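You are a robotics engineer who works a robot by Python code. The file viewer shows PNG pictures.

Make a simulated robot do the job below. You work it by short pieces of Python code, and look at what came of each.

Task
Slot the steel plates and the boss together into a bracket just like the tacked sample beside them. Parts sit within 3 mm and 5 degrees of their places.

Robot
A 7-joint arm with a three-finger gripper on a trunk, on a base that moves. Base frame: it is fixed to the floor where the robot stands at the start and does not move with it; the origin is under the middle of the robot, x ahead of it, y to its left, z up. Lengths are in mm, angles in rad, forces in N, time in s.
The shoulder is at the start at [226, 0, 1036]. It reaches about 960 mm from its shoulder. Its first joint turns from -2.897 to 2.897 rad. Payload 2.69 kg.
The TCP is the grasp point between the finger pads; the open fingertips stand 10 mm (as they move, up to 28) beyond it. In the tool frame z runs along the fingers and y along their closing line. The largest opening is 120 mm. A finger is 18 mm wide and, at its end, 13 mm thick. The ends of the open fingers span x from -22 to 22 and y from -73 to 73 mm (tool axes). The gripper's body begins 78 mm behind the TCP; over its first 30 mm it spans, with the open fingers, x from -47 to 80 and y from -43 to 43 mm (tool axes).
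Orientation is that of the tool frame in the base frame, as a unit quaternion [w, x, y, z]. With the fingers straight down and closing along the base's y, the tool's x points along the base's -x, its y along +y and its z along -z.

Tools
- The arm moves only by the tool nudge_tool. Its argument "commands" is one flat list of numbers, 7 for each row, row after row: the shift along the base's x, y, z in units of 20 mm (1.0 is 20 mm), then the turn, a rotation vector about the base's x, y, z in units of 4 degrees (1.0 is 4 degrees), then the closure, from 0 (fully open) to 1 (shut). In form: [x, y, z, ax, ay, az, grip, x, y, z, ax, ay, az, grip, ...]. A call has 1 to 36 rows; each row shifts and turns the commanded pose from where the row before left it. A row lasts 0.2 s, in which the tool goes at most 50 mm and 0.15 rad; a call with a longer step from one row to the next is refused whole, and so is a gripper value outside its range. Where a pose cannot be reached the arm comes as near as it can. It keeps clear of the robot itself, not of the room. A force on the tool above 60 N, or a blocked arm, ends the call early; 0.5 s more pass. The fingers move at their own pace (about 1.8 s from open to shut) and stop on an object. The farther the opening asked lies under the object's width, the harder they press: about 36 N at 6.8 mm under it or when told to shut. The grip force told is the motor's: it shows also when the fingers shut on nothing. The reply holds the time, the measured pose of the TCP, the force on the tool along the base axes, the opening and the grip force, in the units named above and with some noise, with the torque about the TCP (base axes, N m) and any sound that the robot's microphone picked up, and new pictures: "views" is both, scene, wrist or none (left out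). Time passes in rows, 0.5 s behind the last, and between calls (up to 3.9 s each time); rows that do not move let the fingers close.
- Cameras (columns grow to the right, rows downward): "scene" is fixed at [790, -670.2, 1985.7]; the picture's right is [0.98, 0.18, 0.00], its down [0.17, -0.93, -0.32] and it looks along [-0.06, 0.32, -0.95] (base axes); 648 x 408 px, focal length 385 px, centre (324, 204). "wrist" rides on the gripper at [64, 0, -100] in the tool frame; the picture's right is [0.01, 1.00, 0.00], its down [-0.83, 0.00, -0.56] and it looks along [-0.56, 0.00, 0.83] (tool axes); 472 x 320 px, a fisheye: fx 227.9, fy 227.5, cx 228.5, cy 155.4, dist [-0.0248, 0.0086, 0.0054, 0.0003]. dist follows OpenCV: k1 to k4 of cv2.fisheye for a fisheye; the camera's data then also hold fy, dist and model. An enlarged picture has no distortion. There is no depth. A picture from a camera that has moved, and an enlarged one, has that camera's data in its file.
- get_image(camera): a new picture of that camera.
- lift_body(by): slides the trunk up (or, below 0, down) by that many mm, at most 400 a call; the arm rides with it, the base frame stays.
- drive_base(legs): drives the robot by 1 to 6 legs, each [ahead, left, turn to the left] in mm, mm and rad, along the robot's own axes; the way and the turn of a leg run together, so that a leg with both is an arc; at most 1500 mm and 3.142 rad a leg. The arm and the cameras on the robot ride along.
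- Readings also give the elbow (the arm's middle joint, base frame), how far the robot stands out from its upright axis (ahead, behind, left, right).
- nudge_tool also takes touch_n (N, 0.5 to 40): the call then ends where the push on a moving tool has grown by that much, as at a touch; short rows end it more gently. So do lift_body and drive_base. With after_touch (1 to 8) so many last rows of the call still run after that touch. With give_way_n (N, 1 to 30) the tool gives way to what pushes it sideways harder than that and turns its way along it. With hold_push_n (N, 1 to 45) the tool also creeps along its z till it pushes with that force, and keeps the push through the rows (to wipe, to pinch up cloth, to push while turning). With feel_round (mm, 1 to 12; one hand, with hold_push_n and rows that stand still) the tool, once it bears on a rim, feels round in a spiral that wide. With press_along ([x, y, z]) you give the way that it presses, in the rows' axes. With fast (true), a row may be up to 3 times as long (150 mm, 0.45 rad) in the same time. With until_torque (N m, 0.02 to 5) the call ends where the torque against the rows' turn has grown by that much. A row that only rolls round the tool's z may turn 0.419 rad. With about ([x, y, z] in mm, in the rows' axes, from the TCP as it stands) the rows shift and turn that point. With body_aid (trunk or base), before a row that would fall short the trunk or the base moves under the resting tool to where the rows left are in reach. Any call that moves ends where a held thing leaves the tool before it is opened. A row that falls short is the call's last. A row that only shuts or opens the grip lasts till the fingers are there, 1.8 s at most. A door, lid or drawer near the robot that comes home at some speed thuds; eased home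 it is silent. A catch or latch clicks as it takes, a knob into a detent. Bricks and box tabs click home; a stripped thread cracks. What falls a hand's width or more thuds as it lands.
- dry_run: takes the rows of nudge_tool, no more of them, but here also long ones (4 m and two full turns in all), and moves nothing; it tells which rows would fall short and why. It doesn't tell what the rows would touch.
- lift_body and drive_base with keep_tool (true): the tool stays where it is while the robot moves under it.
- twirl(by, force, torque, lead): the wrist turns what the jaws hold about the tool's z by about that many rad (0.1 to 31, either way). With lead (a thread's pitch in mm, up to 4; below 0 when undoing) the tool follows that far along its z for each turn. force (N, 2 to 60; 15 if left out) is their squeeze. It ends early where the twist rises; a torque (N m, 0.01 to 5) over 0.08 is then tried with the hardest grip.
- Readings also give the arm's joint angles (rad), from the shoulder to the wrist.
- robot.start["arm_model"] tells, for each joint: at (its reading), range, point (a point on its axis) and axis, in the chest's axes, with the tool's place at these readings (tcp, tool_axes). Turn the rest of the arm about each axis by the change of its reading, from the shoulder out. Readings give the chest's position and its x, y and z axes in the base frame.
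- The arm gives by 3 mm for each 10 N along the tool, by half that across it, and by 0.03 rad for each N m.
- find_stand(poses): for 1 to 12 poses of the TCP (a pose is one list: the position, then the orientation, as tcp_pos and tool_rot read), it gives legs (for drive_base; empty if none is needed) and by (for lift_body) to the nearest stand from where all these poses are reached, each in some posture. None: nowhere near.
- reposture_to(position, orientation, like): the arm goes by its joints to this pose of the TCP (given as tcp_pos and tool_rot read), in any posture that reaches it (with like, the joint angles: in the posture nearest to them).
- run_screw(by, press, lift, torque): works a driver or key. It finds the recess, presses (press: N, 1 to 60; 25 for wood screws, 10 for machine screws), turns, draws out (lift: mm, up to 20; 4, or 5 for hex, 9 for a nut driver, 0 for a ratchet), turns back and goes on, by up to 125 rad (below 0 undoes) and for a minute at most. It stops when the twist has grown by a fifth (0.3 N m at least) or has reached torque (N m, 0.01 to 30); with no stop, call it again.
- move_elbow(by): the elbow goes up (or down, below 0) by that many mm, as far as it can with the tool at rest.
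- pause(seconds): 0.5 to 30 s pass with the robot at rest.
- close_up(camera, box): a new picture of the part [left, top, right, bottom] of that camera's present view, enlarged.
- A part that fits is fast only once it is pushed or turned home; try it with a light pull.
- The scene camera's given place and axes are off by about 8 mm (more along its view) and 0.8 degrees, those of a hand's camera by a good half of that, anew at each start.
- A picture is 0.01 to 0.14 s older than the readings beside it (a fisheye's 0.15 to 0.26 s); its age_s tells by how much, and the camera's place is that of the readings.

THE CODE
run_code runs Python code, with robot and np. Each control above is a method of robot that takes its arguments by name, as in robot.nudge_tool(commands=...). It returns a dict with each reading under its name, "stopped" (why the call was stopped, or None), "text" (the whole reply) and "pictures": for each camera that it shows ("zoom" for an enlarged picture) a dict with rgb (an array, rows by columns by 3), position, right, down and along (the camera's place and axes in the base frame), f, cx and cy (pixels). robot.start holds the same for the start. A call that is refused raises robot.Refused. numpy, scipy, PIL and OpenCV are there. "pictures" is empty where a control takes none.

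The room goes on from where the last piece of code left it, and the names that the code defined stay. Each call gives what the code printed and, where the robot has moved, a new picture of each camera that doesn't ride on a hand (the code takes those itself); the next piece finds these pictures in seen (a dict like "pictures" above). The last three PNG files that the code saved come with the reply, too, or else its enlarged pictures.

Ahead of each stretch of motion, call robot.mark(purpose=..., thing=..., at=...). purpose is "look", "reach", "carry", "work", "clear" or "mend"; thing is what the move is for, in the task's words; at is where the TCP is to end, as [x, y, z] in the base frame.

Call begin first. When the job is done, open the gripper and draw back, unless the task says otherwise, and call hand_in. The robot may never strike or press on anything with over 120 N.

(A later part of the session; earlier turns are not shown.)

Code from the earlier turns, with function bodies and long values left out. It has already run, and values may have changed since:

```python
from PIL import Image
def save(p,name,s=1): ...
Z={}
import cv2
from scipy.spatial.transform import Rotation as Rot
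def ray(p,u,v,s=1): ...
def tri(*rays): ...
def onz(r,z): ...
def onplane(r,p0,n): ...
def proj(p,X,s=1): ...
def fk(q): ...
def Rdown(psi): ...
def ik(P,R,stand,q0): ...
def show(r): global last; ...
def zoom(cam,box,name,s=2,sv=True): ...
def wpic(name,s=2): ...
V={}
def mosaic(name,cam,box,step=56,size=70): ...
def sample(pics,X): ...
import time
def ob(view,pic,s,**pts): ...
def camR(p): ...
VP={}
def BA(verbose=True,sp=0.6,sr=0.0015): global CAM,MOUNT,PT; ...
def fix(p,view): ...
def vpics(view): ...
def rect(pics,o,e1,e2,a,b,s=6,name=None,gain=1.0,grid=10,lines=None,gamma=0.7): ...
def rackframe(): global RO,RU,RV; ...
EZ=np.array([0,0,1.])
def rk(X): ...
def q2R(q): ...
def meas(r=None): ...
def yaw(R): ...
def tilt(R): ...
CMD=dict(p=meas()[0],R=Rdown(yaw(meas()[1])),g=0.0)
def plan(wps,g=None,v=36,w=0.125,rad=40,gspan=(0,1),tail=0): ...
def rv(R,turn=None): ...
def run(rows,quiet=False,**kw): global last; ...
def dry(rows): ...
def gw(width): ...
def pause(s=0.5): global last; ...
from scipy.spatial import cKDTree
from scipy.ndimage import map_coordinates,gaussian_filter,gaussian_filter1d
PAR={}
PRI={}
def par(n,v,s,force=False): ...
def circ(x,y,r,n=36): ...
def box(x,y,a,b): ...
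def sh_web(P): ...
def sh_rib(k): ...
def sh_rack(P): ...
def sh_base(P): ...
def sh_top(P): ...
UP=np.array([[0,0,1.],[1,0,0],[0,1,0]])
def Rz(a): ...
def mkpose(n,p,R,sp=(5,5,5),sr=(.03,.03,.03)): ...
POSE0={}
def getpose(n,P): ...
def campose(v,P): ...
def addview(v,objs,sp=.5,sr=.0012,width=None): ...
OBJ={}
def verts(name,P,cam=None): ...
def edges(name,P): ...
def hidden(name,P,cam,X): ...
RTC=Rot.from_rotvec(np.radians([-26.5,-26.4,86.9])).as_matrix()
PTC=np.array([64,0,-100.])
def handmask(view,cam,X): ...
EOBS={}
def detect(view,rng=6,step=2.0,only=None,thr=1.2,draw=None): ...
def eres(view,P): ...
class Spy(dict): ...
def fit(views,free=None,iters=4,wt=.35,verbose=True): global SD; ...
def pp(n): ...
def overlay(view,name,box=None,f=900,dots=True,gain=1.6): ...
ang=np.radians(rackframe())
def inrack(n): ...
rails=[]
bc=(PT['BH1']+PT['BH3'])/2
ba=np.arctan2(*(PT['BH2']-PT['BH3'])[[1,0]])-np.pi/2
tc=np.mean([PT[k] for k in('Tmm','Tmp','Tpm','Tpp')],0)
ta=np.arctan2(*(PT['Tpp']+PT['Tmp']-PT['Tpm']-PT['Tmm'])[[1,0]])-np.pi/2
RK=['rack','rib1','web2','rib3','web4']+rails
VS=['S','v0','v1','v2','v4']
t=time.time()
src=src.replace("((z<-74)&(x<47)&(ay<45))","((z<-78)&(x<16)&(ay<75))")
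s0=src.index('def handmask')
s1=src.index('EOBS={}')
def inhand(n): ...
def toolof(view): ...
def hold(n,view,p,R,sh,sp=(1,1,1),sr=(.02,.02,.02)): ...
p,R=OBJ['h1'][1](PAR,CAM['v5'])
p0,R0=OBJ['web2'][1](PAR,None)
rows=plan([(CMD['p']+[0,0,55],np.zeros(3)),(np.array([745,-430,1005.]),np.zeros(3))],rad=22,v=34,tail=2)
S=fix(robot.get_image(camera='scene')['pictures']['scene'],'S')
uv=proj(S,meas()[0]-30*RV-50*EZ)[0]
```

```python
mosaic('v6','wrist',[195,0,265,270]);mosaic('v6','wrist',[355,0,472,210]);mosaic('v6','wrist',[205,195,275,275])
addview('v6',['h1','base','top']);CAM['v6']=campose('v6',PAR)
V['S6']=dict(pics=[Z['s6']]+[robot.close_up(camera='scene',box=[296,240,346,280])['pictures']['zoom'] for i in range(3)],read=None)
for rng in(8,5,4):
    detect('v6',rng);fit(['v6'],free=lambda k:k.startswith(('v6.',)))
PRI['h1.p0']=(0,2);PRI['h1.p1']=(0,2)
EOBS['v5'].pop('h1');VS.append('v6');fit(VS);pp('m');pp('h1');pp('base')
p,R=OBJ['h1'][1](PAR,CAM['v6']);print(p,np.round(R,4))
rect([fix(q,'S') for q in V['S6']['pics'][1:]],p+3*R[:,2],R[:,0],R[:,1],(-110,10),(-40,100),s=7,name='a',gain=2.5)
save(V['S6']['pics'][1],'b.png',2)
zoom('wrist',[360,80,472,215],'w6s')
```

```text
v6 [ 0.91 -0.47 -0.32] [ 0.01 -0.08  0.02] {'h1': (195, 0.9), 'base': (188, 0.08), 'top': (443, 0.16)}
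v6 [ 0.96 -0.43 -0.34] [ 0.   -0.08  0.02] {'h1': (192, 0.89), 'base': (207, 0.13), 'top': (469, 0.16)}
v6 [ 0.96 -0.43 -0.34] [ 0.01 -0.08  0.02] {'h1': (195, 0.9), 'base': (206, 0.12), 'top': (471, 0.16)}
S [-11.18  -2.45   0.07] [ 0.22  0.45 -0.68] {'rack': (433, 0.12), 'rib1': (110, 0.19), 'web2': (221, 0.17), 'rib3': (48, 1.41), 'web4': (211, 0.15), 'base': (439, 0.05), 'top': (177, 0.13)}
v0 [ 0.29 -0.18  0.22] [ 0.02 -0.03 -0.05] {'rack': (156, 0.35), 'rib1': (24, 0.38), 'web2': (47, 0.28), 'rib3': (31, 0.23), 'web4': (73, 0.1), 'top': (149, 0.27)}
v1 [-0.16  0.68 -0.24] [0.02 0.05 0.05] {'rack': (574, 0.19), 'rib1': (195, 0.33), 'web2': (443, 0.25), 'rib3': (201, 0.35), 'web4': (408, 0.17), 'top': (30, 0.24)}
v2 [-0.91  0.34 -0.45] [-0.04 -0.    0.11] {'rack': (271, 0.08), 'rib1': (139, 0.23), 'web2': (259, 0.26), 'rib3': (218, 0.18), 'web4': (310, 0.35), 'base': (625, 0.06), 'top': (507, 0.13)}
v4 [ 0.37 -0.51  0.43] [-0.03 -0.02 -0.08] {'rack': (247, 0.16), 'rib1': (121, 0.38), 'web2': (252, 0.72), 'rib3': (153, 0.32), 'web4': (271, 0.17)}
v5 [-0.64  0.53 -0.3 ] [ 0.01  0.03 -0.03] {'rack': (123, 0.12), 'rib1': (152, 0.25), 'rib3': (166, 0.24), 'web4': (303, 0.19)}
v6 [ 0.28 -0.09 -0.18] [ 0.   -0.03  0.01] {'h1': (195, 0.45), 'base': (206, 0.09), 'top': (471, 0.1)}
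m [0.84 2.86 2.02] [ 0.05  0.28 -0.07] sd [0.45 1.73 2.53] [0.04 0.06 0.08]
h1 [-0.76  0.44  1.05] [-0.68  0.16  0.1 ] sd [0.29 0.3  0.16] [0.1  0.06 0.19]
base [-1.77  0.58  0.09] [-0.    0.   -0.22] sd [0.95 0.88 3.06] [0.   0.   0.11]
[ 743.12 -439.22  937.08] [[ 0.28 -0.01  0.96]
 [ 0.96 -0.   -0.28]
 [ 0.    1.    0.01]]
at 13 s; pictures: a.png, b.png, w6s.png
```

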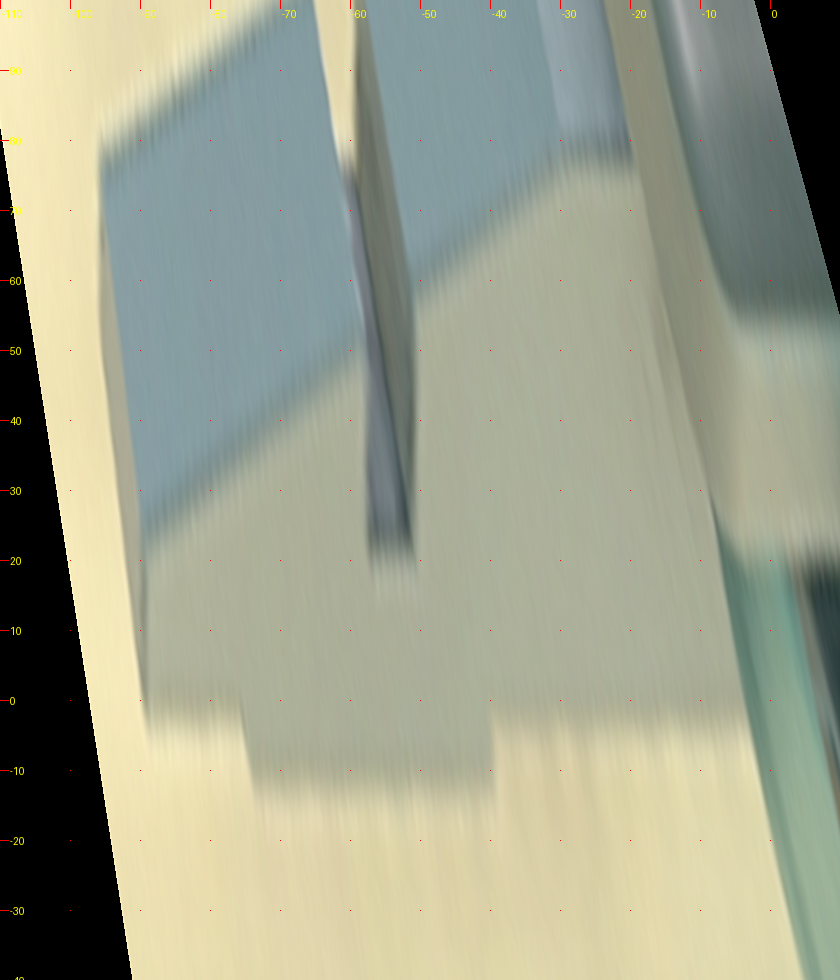

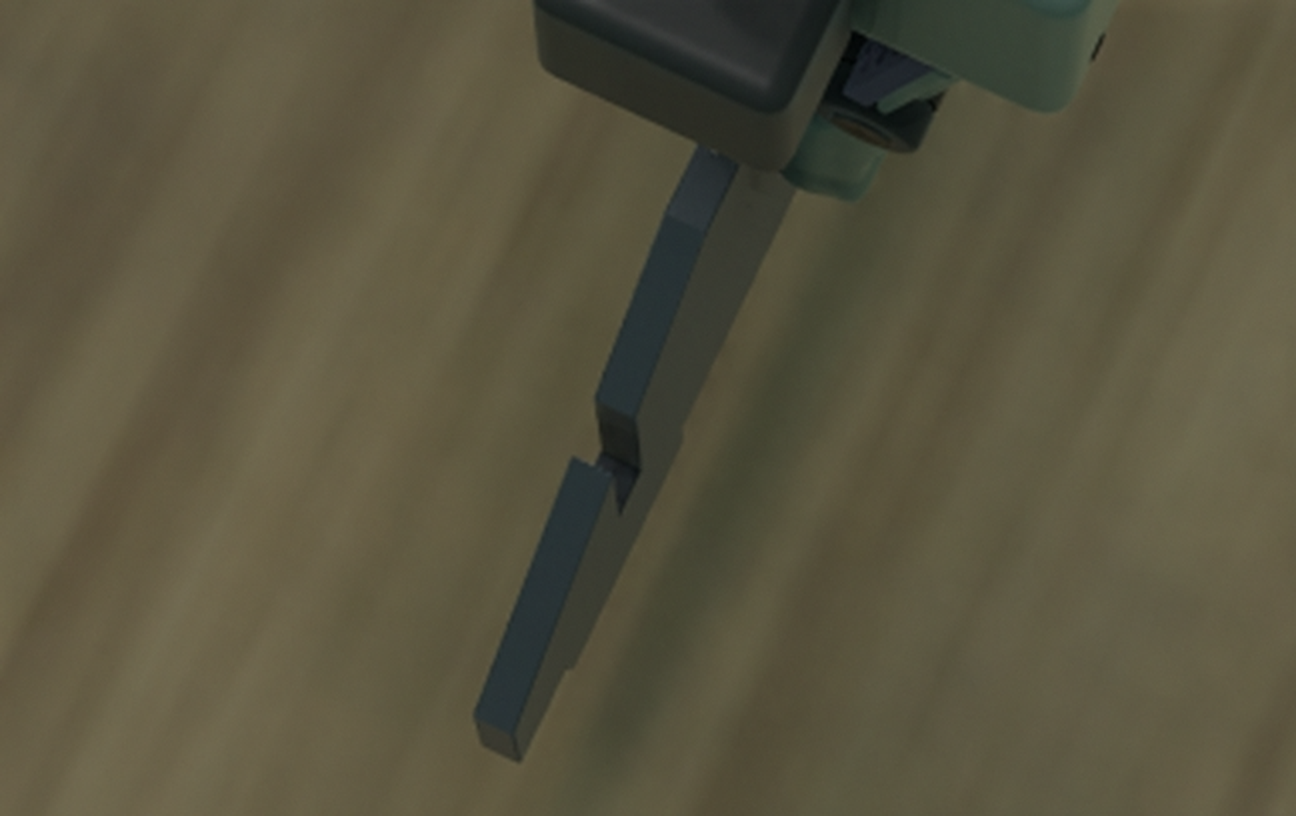

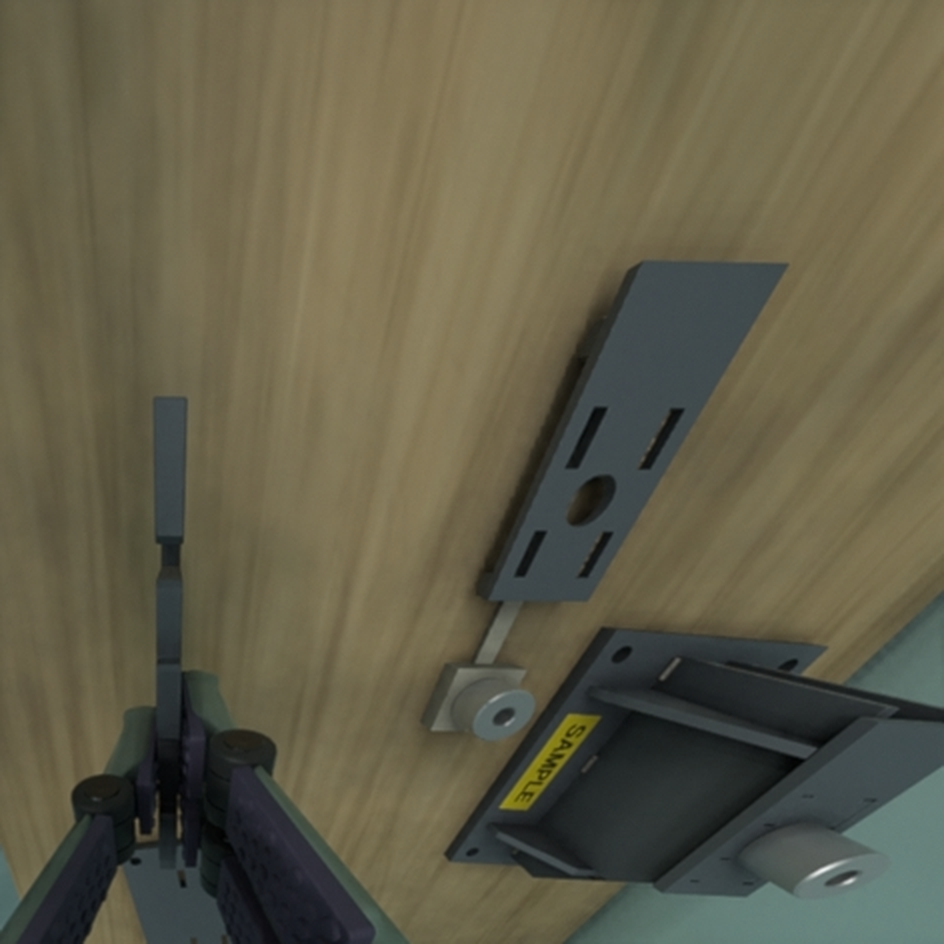

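```python
def rel(held,view,ref='base'):
    p,R=OBJ[held][1](PAR,CAM[view]);b,B=OBJ[ref][1](PAR,CAM[view]);return B.T@(p-b),B.T@R
def delta(held,view,pt,Rt,ref='base'):
    """shift of the TCP and turn (deg) that bring the held part to pose (pt,Rt) in the ref's frame"""
    p,R=OBJ[held][1](PAR,CAM[view]);b,B=OBJ[ref][1](PAR,CAM[view]);D=B@Rt@R.T;t=np.array(V[view]['read']['tcp_pos'])
    return D@(t-p)+b+B@np.array(pt,float)-t,np.degrees(Rot.from_matrix(D).as_rotvec())
d,a=delta('h1','v6',[-17,0,17],UP);print(d,a)
tgt=CMD['p']+d
robot.mark(purpose='carry',thing='first web plate',at=[float(tgt[0]),float(tgt[1]),float(tgt[2]-17)])
rows=plan([(np.r_[tgt[:2]-0.1*d[:2],tgt[2]+22],a*.9),(tgt,a)],rad=25,v=34,tail=2)
r=run(rows)
wpic('w7')
mosaic('v7','wrist',[105,0,400,260])
addview('v7',['h1','base']);CAM['v7']=campose('v7',PAR)
for rng in(16,8,4):
    detect('v7',rng,only=['base'] if rng>5 else None);fit(['v7'],free=lambda k:k.startswith(('v7.',)))
overlay('v7','a',verts('base',PAR))
```

```text
[ -52.88 -257.53  -44.93] [-0.1   0.39  8.68]
stopped: None | rows 12 | t 16.1
 tcp [ 691.7 -687.9  962. ] cmd [ 692.12 -687.53  960.07] yaw 82.71 cmd 82.72 tilt [-0.3   0.34] [-0.13  0.38]
 F [0.4, 0.1, -5.7] M [0.02, 0.01, 0.0] w 6.2 gf 35.2 q [-0.257, 1.887, 1.408, 1.77, -1.916, -1.655, -0.209]
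  {'mean force': [0.29, -0.17, -6.36], "joints allow a turn about the tool's z of": [3.142, -2.793]}
v7 [-1.35  1.08  0.66] [ 0.04  0.08 -0.04] {'base': (332, 0.29)}
v7 [-1.43  1.26  0.62] [ 0.04  0.06 -0.02] {'base': (402, 0.45)}
v7 [-1.38  1.33  0.62] [ 0.04  0.07 -0.04] {'h1': (163, 0.6), 'base': (417, 0.37)}
at 16 s; pictures: scene, w7.png, a.png
```

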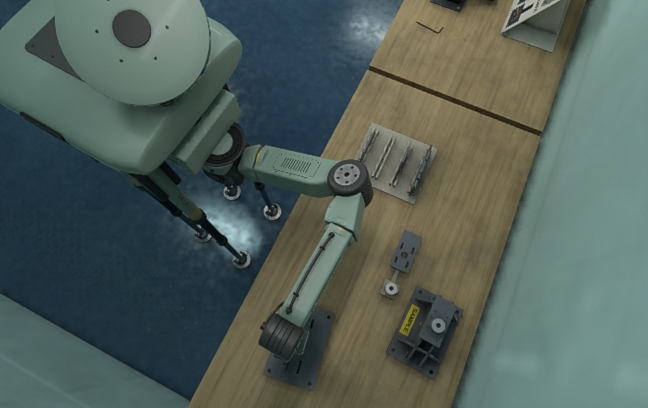

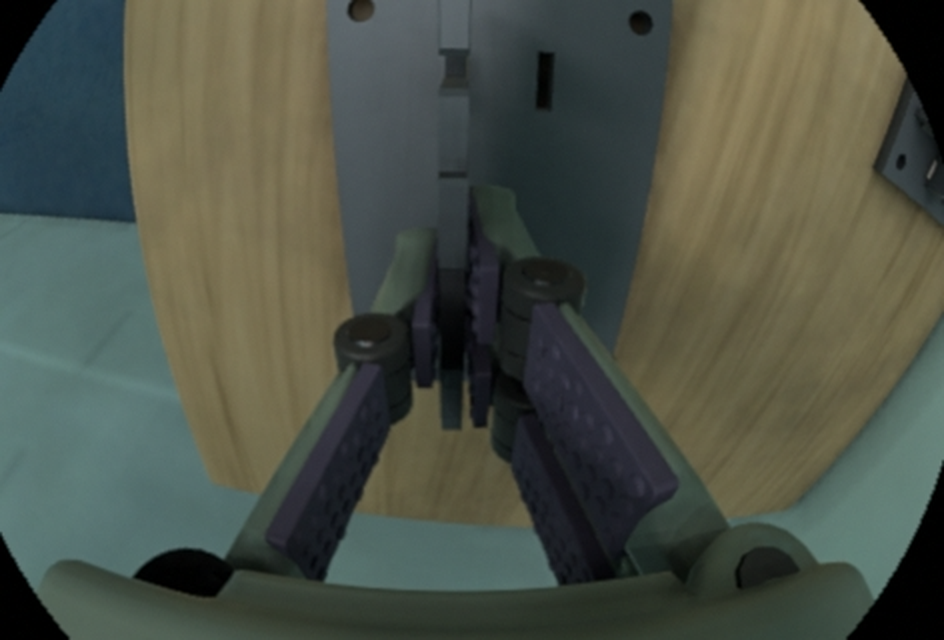

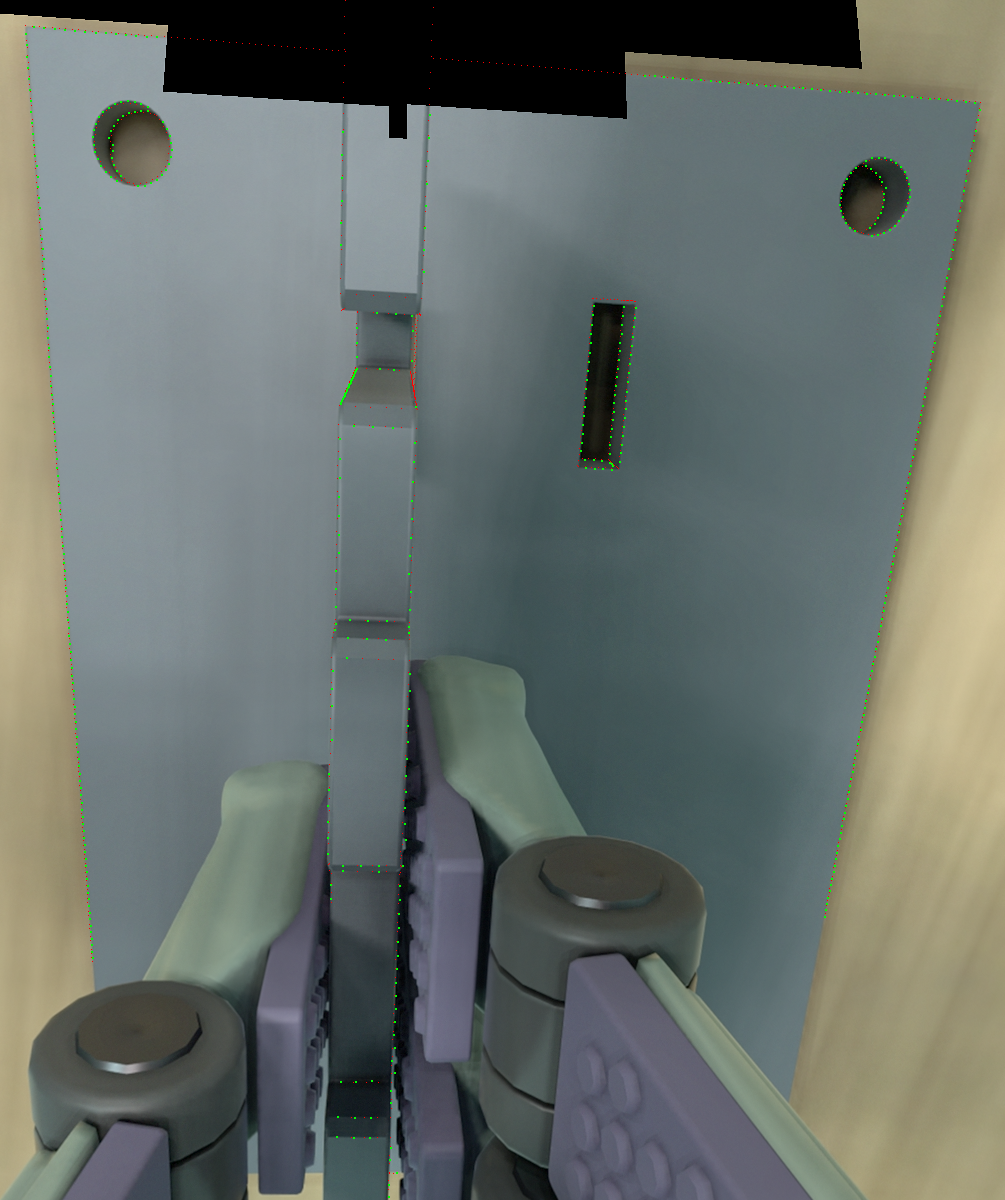

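```python
VS.append('v7');fit(VS,verbose=False);pp('m');pp('h1');pp('base')
def report(held,view,Rt=UP,ref='base'):
    p,R=rel(held,view,ref);e=np.degrees(Rot.from_matrix(R@Rt.T).as_rotvec());print(view,'rel',p,'rot(u,v,z)',e);return p,R
p,R=report('h1','v7')
for s in(58,-58): print('tab',p+R@[s,-10,0])
sv=dict(PAR);fit(['v7'],free=lambda k:k.startswith(('v7.','h1.')));p,R=report('h1','v7');pp('h1')
for s in(58,-58): print('tab',p+R@[s,-10,0])
PAR.update(sv);CAM['v7']=campose('v7',PAR)
def sview(name,X,objs,half=(36,23)):
    S=fix(robot.start['pictures']['scene'],'S');uv=proj(S,X)[0];bx=[int(uv[0]-half[0]),int(uv[1]-half[1]),int(uv[0]+half[0]),int(uv[1]+half[1])]
    p=robot.close_up(camera='scene',box=bx)['pictures']['zoom'];V[name]=dict(pics=[p],read=None);addview(name,objs,sp=1e-3,sr=1e-6);CAM[name]=campose(name,PAR);return p
b,B=getpose('base',PAR)
p=sview('S7',b+B@[0,-60,10],['base']);save(p,'a.png',2)
OBJ['h1w']=(sh_web,lambda P,c:OBJ['h1'][1](P,campose('v7',P)));V['S7']['objs']=['base','h1w']
overlay('S7','b',[b+B@[i*45,j,0] for i in(-1,1) for j in(-105,-20)],dots=False,gain=2.2)
```

```text
m [0.7  2.63 1.73] [ 0.05  0.36 -0.17] sd [0.43 1.72 2.52] [0.04 0.05 0.05]
h1 [-0.82  0.33  1.04] [-0.67  0.16  0.1 ] sd [0.24 0.27 0.13] [0.08 0.04 0.15]
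base [-0.33  0.03 -0.28] [-0.    0.   -0.06] sd [0.63 0.63 3.05] [0.   0.   0.08]
v7 rel [-18.41   1.18  19.11] rot(u,v,z) [-0.16 -0.29 -0.01]
tab [-18.34  59.15   8.95]
tab [-18.37 -56.85   9.28]
v7 [-0.37  0.43  0.23] [ 0.01  0.01 -0.03] {'h1': (163, 0.55), 'base': (417, 0.19)}
v7 rel [-18.48   1.16  19.1 ] rot(u,v,z) [-0.18 -0.24 -0.03]
h1 [-0.84  0.31  0.97] [-0.62  0.14  0.08] sd [0.29 0.14 0.21] [0.14 0.06 0.17]
tab [-18.4   59.13   8.92]
tab [-18.47 -56.87   9.28]
at 16 s; pictures: a.png, b.png
```

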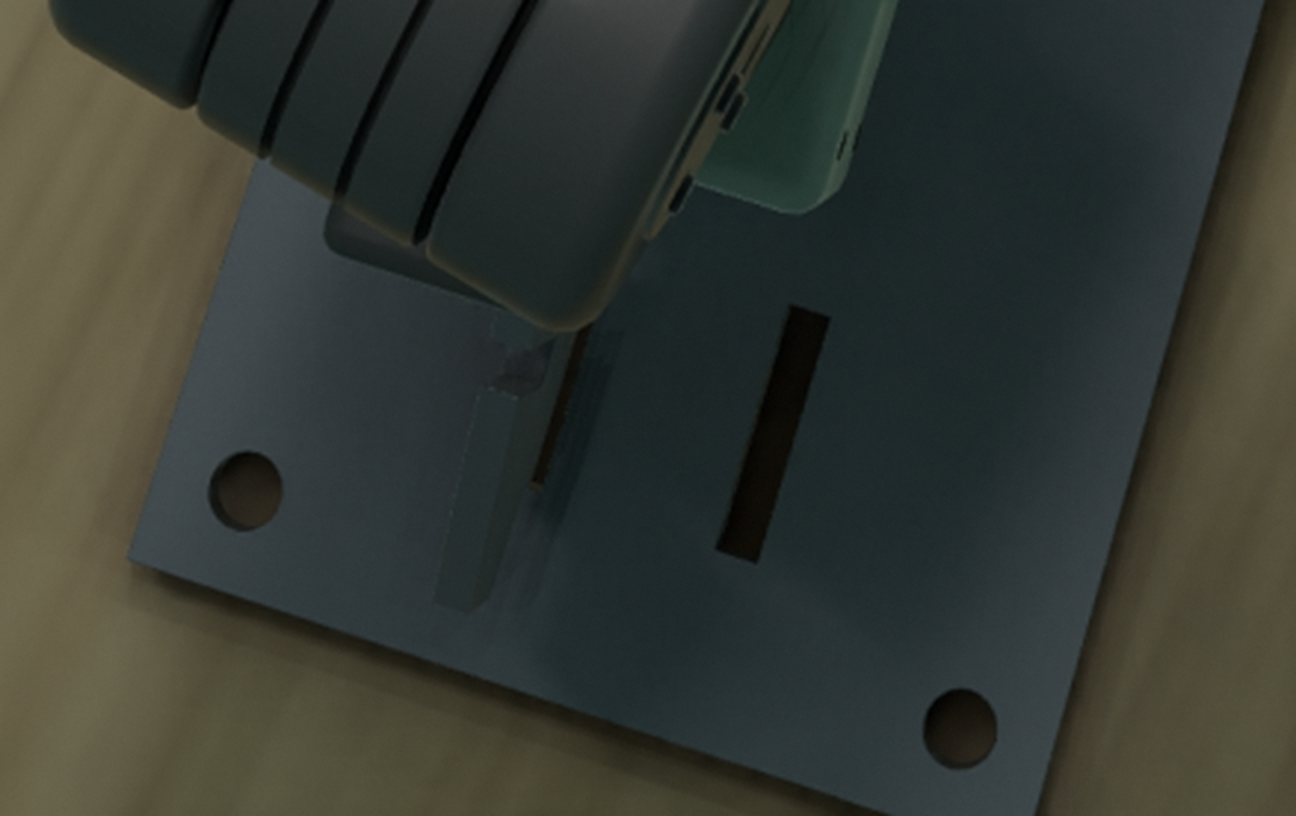

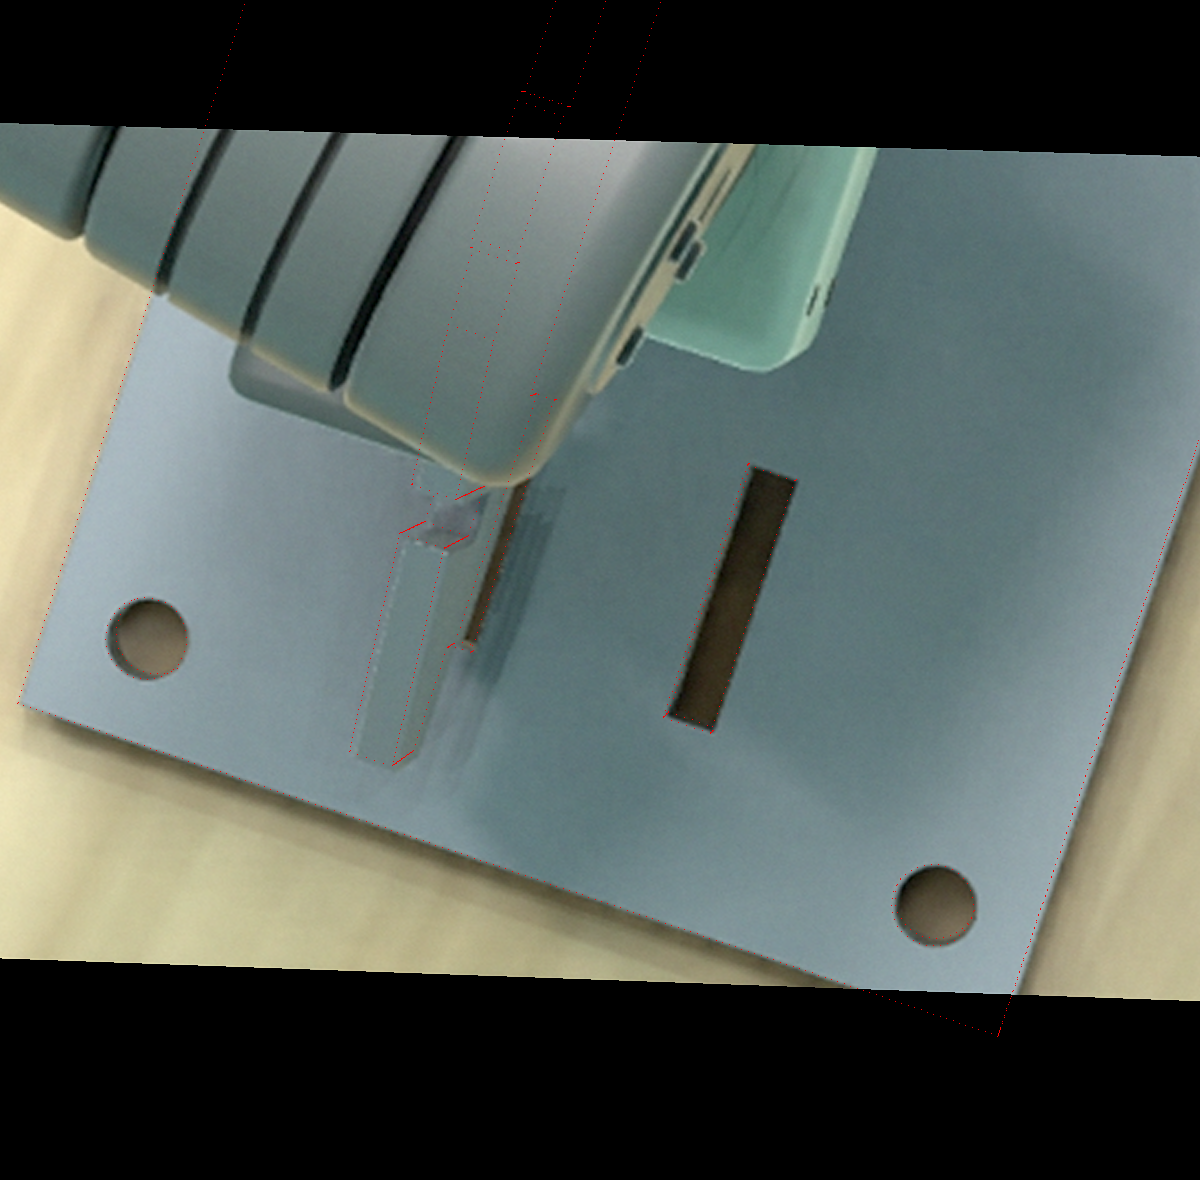

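```python
NV=[8]
def look(objs,box=(105,0,400,230),held=None,rngs=(12,6,4),prev=None,refit=True):
    v=f'v{NV[0]}';NV[0]+=1;mosaic(v,'wrist',list(box));addview(v,objs,sp=1,sr=.002)
    if prev:
        for i in range(3): PAR[f'{v}.p{i}']=PAR[f'{prev}.p{i}'];PAR[f'{v}.r{i}']=PAR[f'{prev}.r{i}']
    for rng in rngs:
        detect(v,rng);fit([v],free=lambda k:k.startswith((v+'.',)+((held+'.',) if held and refit and rng<10 else ())),verbose=rng==rngs[-1])
    return v
d,a=delta('h1','v7',[-17,0,12],UP);print(d,a)
r=run(plan([(CMD['p']+d,a)],v=5,tail=2))
v=look(['h1','base'],held='h1',prev='v7');p,R=report('h1',v);pp('h1')
for s in(58,-58): print('tab',p+R@[s,-10,0])
wpic('w8',1)
```

```text
[ 1.56 -1.58 -7.09] [0.2  0.26 0.01]
stopped: None | rows 6 | t 17.3
 tcp [ 692.3 -687.5  954.3] cmd [ 693.68 -689.11  952.98] yaw 82.78 cmd 82.73 tilt [0.13 0.72] [0.07 0.64]
 F [-0.7, -0.8, -5.3] M [0.01, -0.02, 0.01] w 6.2 gf 35.7 q [-0.253, 1.873, 1.421, 1.765, -1.908, -1.651, -0.204]
  {'mean force': [0.17, -0.15, -6.25], "joints allow a turn about the tool's z of": [3.142, -2.793]}
v8 [-0.8  -0.45 -0.27] [ 0.02 -0.02  0.03] {'h1': (176, 0.36), 'base': (298, 0.19)}
v8 rel [-16.42   1.82  10.85] rot(u,v,z) [ 0.13  0.15 -0.02]
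h1 [-0.69  0.36  1.02] [-0.66  0.11  0.16] sd [0.22 0.14 0.18] [0.12 0.06 0.15]
tab [-16.43  59.85   0.98]
tab [-16.46 -56.15   0.72]
at 17 s; pictures: scene, w8.png
```

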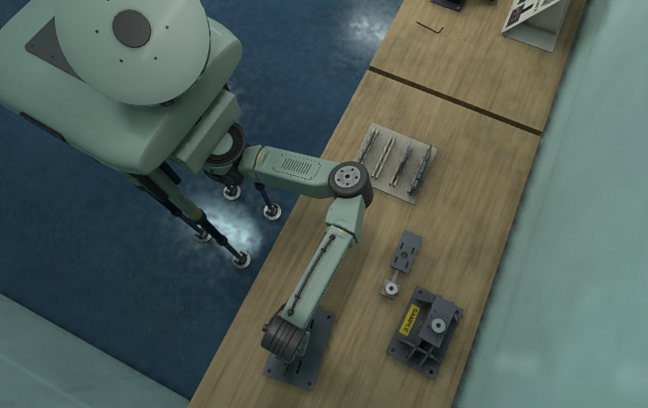

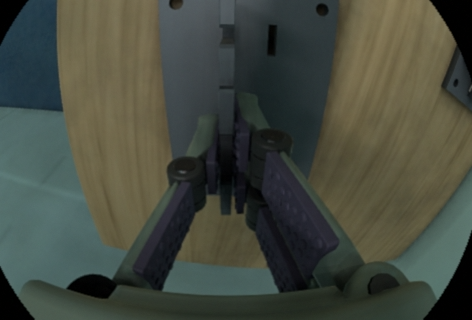

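```python
b,B=getpose('base',PAR);BU,BV=B[:,0],B[:,1]
def step(du=0,dv=0,dz=0,a=(0,0,0),n=1,tail=2,**kw):
    d=du*BU+dv*BV+dz*EZ;a=a[0]*BU+a[1]*BV+a[2]*EZ
    return run([np.r_[d/20/n,a/4/n,CMD['g']]]*n+[np.r_[np.zeros(6),CMD['g']]]*tail,**kw)
r=step(-0.55,-1.8,0)
v=look(['h1','base'],held='h1',prev=v,box=(150,0,350,220));p,R=report('h1',v)
for s in(58,-58): print('tab',p+R@[s,-10,0])
```

```text
stopped: None | rows 3 | t 18.0
 tcp [ 693.4 -690.9  954.4] cmd [ 692.91 -690.83  952.98] yaw 82.78 cmd 82.73 tilt [0.13 0.72] [0.07 0.64]
 F [-0.4, 0.7, -6.1] M [-0.02, 0.0, -0.02] w 6.2 gf 35.3 q [-0.25, 1.873, 1.422, 1.761, -1.908, -1.651, -0.204]
  {'mean force': [-0.11, -0.2, -5.88], "joints allow a turn about the tool's z of": [3.142, -2.793]}
v9 [-0.26 -0.46 -0.88] [-0.05 -0.01  0.03] {'h1': (164, 0.35), 'base': (342, 0.15)}
v9 rel [-15.93  -1.07  10.84] rot(u,v,z) [ 0.21  0.09 -0.02]
tab [-15.93  56.97   1.06]
tab [-15.97 -59.03   0.63]
at 18 s; pictures: scene, 244_zoom.png, 245_zoom.png, 246_zoom.png
```

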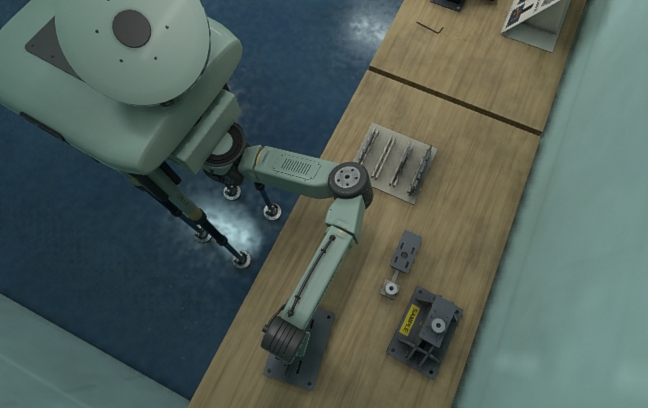

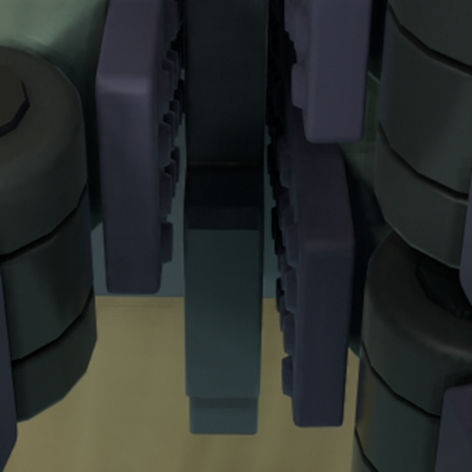

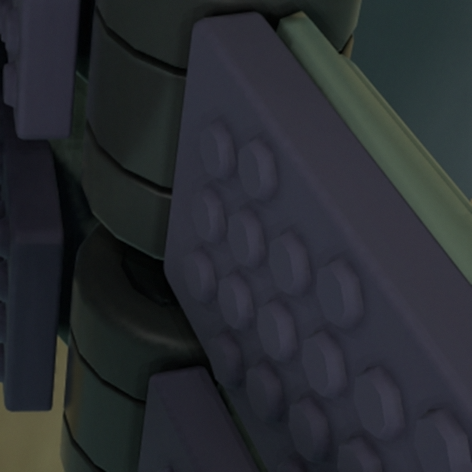

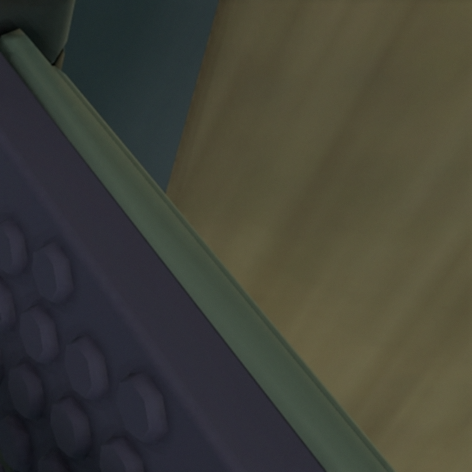

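```python
def rowsb(L,tail=2):
    return [np.r_[(l[0]*BU+l[1]*BV+l[2]*EZ)/20,0,0,0,CMD['g']] for l in L]+[np.r_[np.zeros(6),CMD['g']]]*tail
def fb():
    F=np.array(last.get('mean force',last['contact_force']));M=np.array(last['moment']);print(' F(u,v,z)',np.array([F@BU,F@BV,F[2]]),'M',np.array([M@BU,M@BV,M[2]]))
r=run(rowsb([(0,0.7,-1.2),(-0.3,0,-1.0),(-0.5,0,-0.2),(-0.5,0,-0.2),(-0.4,0,-0.2)]));fb()
v=look(['h1','base'],held='h1',prev=v,box=(150,0,350,220));p,R=report('h1',v)
for s in(58,-58): print('tab',p+R@[s,-10,0])
wpic('w8',1)
```

```text
stopped: None | rows 7 | t 19.5
 tcp [ 691.9 -688.9  950.4] cmd [ 691.31 -689.92  950.18] yaw 82.62 cmd 82.73 tilt [0.11 0.4 ] [0.07 0.64]
 F [1.8, -0.2, -5.6] M [0.0, -0.1, -0.04] w 6.2 gf 35.6 q [-0.251, 1.869, 1.424, 1.772, -1.902, -1.648, -0.211]
  {'mean force': [1.13, 0.42, -5.88], "joints allow a turn about the tool's z of": [3.142, -2.793]}
 F(u,v,z) [ 1.07  0.56 -5.88] M [ 0.01 -0.1  -0.04]
v10 [ 0.8  -1.35  0.39] [-0.03 -0.05 -0.07] {'h1': (159, 0.37), 'base': (340, 0.14)}
v10 rel [-17.41   0.19   7.6 ] rot(u,v,z) [ 0.16 -0.05 -0.02]
tab [-17.37  58.22  -2.24]
tab [-17.42 -57.78  -2.56]
at 20 s; pictures: scene, w8.png
```

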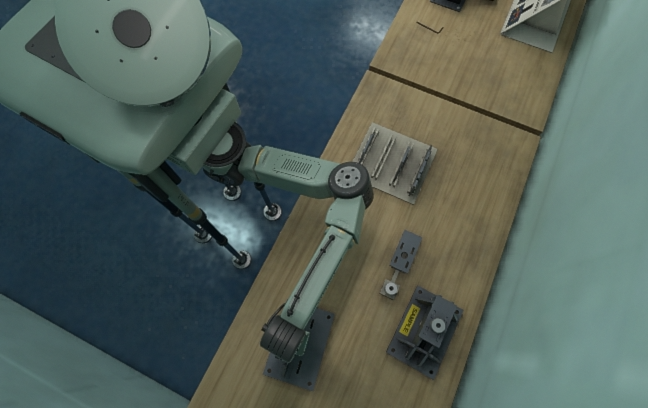

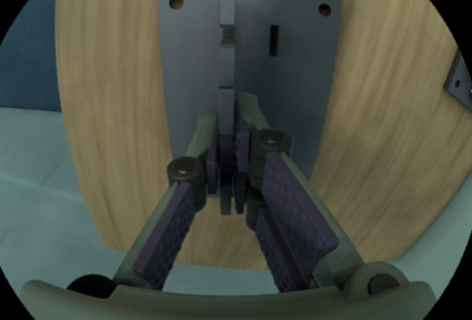

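```python
r=run(rowsb([(0.5,0,-2.5),(0,0,-2.5),(0,0,-2.5),(0,0,-1.5),(0,0,-1.0)]),touch_n=12);fb()
v=look(['h1','base'],held='h1',prev=v,box=(150,0,350,220));p,R=report('h1',v)
for s in(58,-58): print('tab',p+R@[s,-10,0])
wpic('w8',1)
```

```text
stopped: None | rows 7 | t 21.1
 tcp [ 692.3 -688.3  944.4] cmd [ 691.8  -689.99  940.18] yaw 82.62 cmd 82.73 tilt [0.03 0.49] [0.07 0.64]
 F [0.1, 1.7, -1.1] M [-0.32, -0.01, 0.03] w 6.2 gf 35.5 q [-0.253, 1.857, 1.431, 1.782, -1.888, -1.639, -0.215]
  {'mean force': [0.86, 0.06, -0.16], "joints allow a turn about the tool's z of": [3.142, -2.793]}
 F(u,v,z) [ 0.85  0.17 -0.16] M [-0.32 -0.05  0.03]
v11 [ 0.14  0.38 -1.4 ] [-0.04 -0.    0.07] {'h1': (156, 0.4), 'base': (332, 0.17)}
v11 rel [-17.6    0.14   0.15] rot(u,v,z) [ 0.06 -0.33 -0.06]
tab [-17.48  58.15  -9.79]
tab [-17.6  -57.85  -9.91]
at 21 s; pictures: scene, w8.png
```

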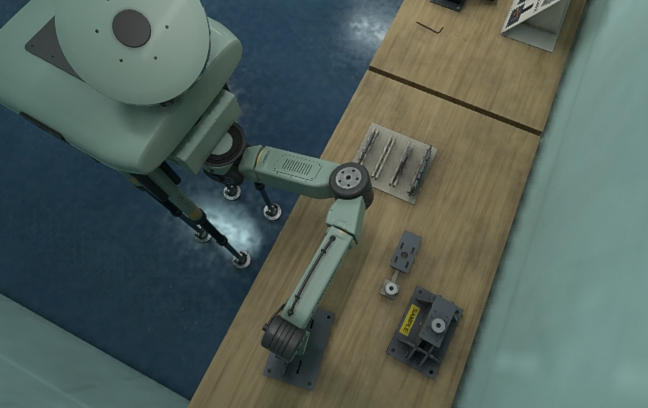

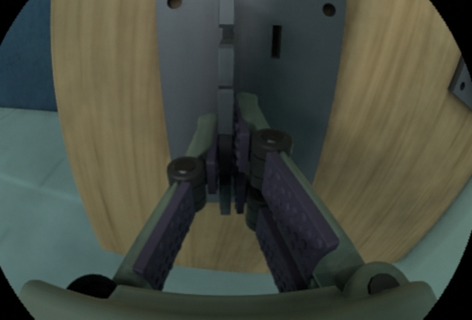

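```python
pW1,RW1=rel('h1',v)
def onbase(n):
    def f(P,c):
        p,R=getpose('base',P);q,Q=getpose(n,P);return p+R@q,R@Q
    return f
mkpose('W1',[-17,0,0],UP,sp=(.4,.2,.4),sr=(.04,.002,.002));OBJ['W1']=(sh_web,onbase('W1'))
def rackpt(u,v_,z):
    p,R=getpose('rack',PAR);return p+R@[u,v_,z]
rk_yaw=yaw(getpose('rack',PAR)[1]);print(rk_yaw, rackpt(-30,9,78))
G=rackpt(89.8,-9,78);Rg=Rdown(rk_yaw+270);a=rv(Rg);print(G,a)
robot.mark(purpose='clear',thing='first web plate',at=[float(CMD['p'][0]),float(CMD['p'][1]),1015])
r=run([[0,0,0,0,0,0,gw(24)]])
p0=CMD['p'].copy()
rows=plan([(np.r_[p0[:2],1022],a*0),(np.r_[G[:2],1030],a),(G,a)],rad=28,v=36,w=.142,tail=2)
print(len(rows));dry(rows)
print(np.round(np.cumsum(rows[:,:6]*[20,20,20,4,4,4],0)[[0,1,2,3,4,-8,-7,-6,-5,-4,-3]]+np.r_[p0,0,0,0],1))
```

```text
-15.969756870257813 [872.16 -99.43 948.23]
[ 982.38 -149.69  948.23] [  0.96  -0.18 171.29]
stopped: None | rows 1 | t 22.7
 tcp [ 692.4 -688.4  944.4] cmd [ 691.8  -689.99  940.18] yaw 82.71 cmd 82.73 tilt [0.05 0.81] [0.07 0.64]
 F [-0.2, 0.0, -0.6] M [0.03, -0.02, 0.02] w 24.2 gf 0.0 q [-0.253, 1.855, 1.431, 1.78, -1.888, -1.641, -0.213]
  {'mean force': [-0.22, -0.17, -1.02], "joints allow a turn about the tool's z of": [3.142, -2.793]}
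29
every row is in reach
[[ 691.8 -690.   953.8    0.     0.     0. ]
 [ 691.8 -690.   980.9    0.     0.     0. ]
 [ 695.  -684.1 1014.7    0.    -0.     1.9]
 [ 708.4 -659.1 1022.5    0.1   -0.     9.8]
 [ 721.9 -634.  1022.8    0.1   -0.    17.8]
 [ 952.2 -205.9 1029.2    0.9   -0.2  153.5]
 [ 965.7 -180.7 1029.5    0.9   -0.2  161.5]
 [ 979.1 -155.7 1022.6    0.9   -0.2  169.4]
 [ 982.4 -149.7  989.     1.    -0.2  171.3]
 [ 982.4 -149.7  961.8    1.    -0.2  171.3]
 [ 982.4 -149.7  948.2    1.    -0.2  171.3]]
at 23 s; pictures: scene
```

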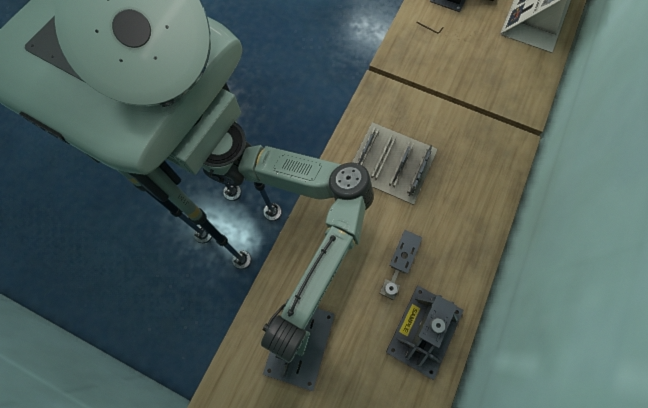

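```python
def sync(zonly=False):
    p,R=meas()
    if zonly: CMD['p'][2]=p[2]
    else: CMD['p']=p;CMD['R']=R
sync(True);p0=CMD['p'].copy()
robot.mark(purpose='reach',thing='second web plate',at=[float(x) for x in G])
rows=plan([(np.r_[p0[:2],1025],a*0),(np.r_[G[:2],1035],a),(G,a)],rad=28,v=32,w=.142,tail=2)
r=run(rows)
wpic('w12')
RK=[o for o in RK if o!='web2']
v=look(RK,box=(40,0,330,220),rngs=(20,10,5,4))
tp,tR=toolof(v);p,R=OBJ['web4'][1](PAR,None);print(tR.T@(p-tp),np.round(tR.T@R,4).tolist())
overlay(v,'a',verts('rib3',PAR).tolist()+verts('web4',PAR).tolist())
```

```text
stopped: None | rows 30 | t 29.0
 tcp [ 984.7 -145.7  946.2] cmd [ 982.38 -149.69  948.23] yaw -106.17 cmd -105.97 tilt [ 0.07 -0.09] [ 0. -0.]
 F [0.3, 0.3, 0.7] M [0.02, 0.0, -0.01] w 24.2 gf 0.1 q [-1.363, 1.906, 1.546, 1.504, -1.901, -1.613, -1.794]
  {'mean force': [0.07, -0.1, -0.16], "joints allow a turn about the tool's z of": [4.712, -1.222]}
v12 [ 1.88  0.35 -0.73] [0.13 0.03 0.06] {'rack': (108, 0.2), 'rib3': (92, 0.89), 'web4': (227, 0.63)}
[-0.52  0.51 66.23] [[1.0, -0.0009, -0.0046], [0.0046, 0.0045, 1.0], [-0.0009, -1.0, 0.0045]]
at 29 s; pictures: scene, w12.png, a.png
```

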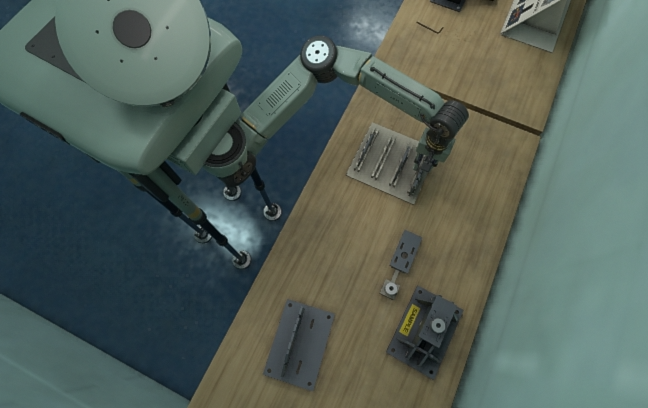

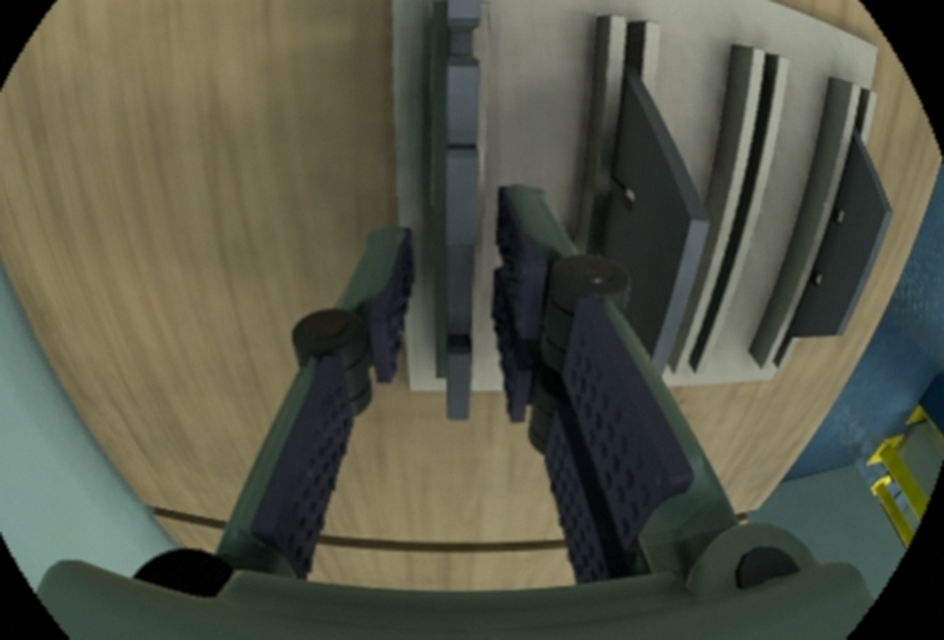

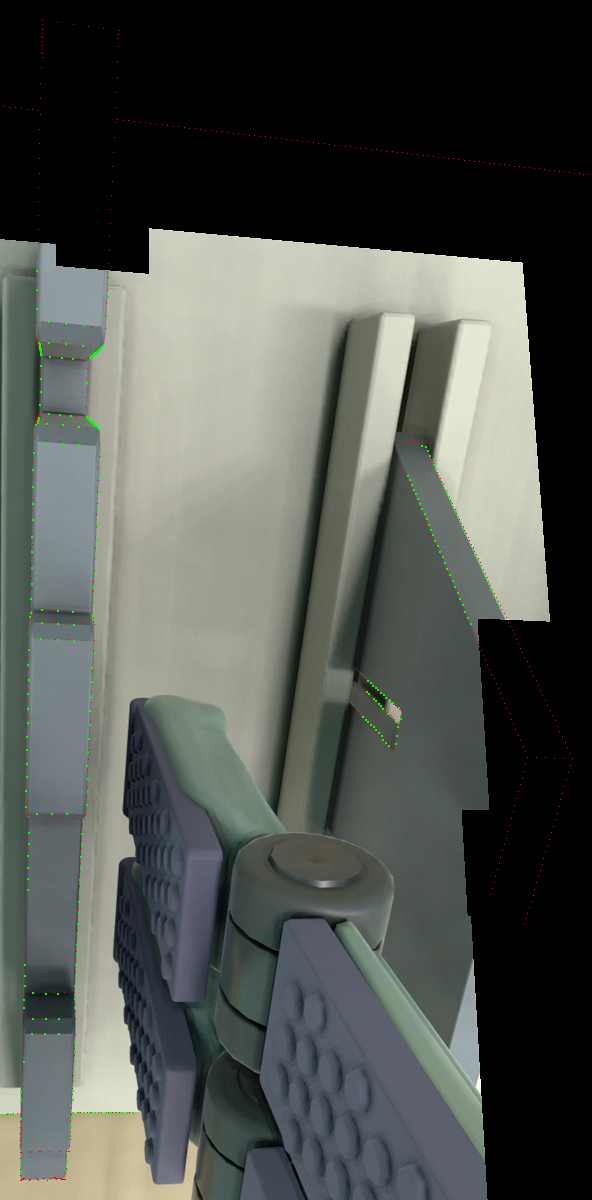

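```python
mosaic(v,'wrist',[300,0,450,190])
for rng in(6,4): detect(v,rng);fit([v],free=lambda k:k.startswith(v+'.'),verbose=False)
VS.append(v);fit(VS,verbose=False);pp('m');pp('rack');pp('base')
for k in VS: print(k,np.array([PAR[f'{k}.p{i}'] for i in range(3)]),np.degrees([PAR[f'{k}.r{i}'] for i in range(3)]))
tp,tR=toolof(v);p,R=OBJ['web4'][1](PAR,None)
top=tR.T@(p+R@[9,65,0]-tp);h=getpose('h1',PAR);top1=h[0]+h[1]@[9,65,0];print(top,top1)
d=tR@(top-top1);print(d)
sync()
r=run([np.r_[d/40,0,0,0,gw(20)],np.r_[d/40,0,0,0,gw(14)],[0,0,0,0,0,0,1],[0,0,0,0,0,0,1]])
wpic('w13',1)
```

```text
m [0.35 2.7  1.84] [ 0.04  0.36 -0.16] sd [0.34 1.71 2.52] [0.04 0.05 0.05]
rack [-0.47 -0.55  0.53] [-0.   -0.   -0.04] sd [0.37 0.37 3.04] [0.   0.   0.06]
base [-0.71 -0.03 -0.31] [-0.    0.   -0.07] sd [0.56 0.56 3.05] [0.   0.   0.08]
S [-11.37  -2.82   0.86] [ 0.21  0.39 -0.55]
v0 [ 0.05 -0.19  0.18] [ 0.01 -0.01 -0.06]
v1 [-0.39  0.92 -0.23] [0.01 0.04 0.05]
v2 [-0.55  0.7  -0.45] [-0.05 -0.01  0.12]
v4 [ 0.32 -0.62  0.47] [-0.02 -0.02 -0.09]
v5 [-0.68  0.43 -0.27] [ 0.02  0.03 -0.03]
v6 [ 0.72 -0.58 -0.35] [-0.   -0.07  0.02]
v7 [-0.4   0.5   0.24] [ 0.01  0.01 -0.03]
v12 [ 1.03  0.24 -0.41] [ 0.07 -0.01  0.07]
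[8.4  0.86 1.3 ] [ 2.25 -0.7   2.94]
[-3.17 -5.5   1.63]
stopped: None | rows 4 | t 30.8
 tcp [ 980.7 -153.4  948.7] cmd [ 981.53 -151.2   947.83] yaw -106.17 cmd -106.17 tilt [ 0.05 -0.25] [ 0.07 -0.09]
 F [-1.3, -0.4, 0.3] M [-0.03, -0.02, 0.02] w 5.8 gf 35.2 q [-1.365, 1.909, 1.538, 1.525, -1.906, -1.614, -1.815]
  {'mean force': [-0.22, 0.17, -0.04], "joints allow a turn about the tool's z of": [4.712, -1.222]}
at 31 s; pictures: scene, w13.png
```

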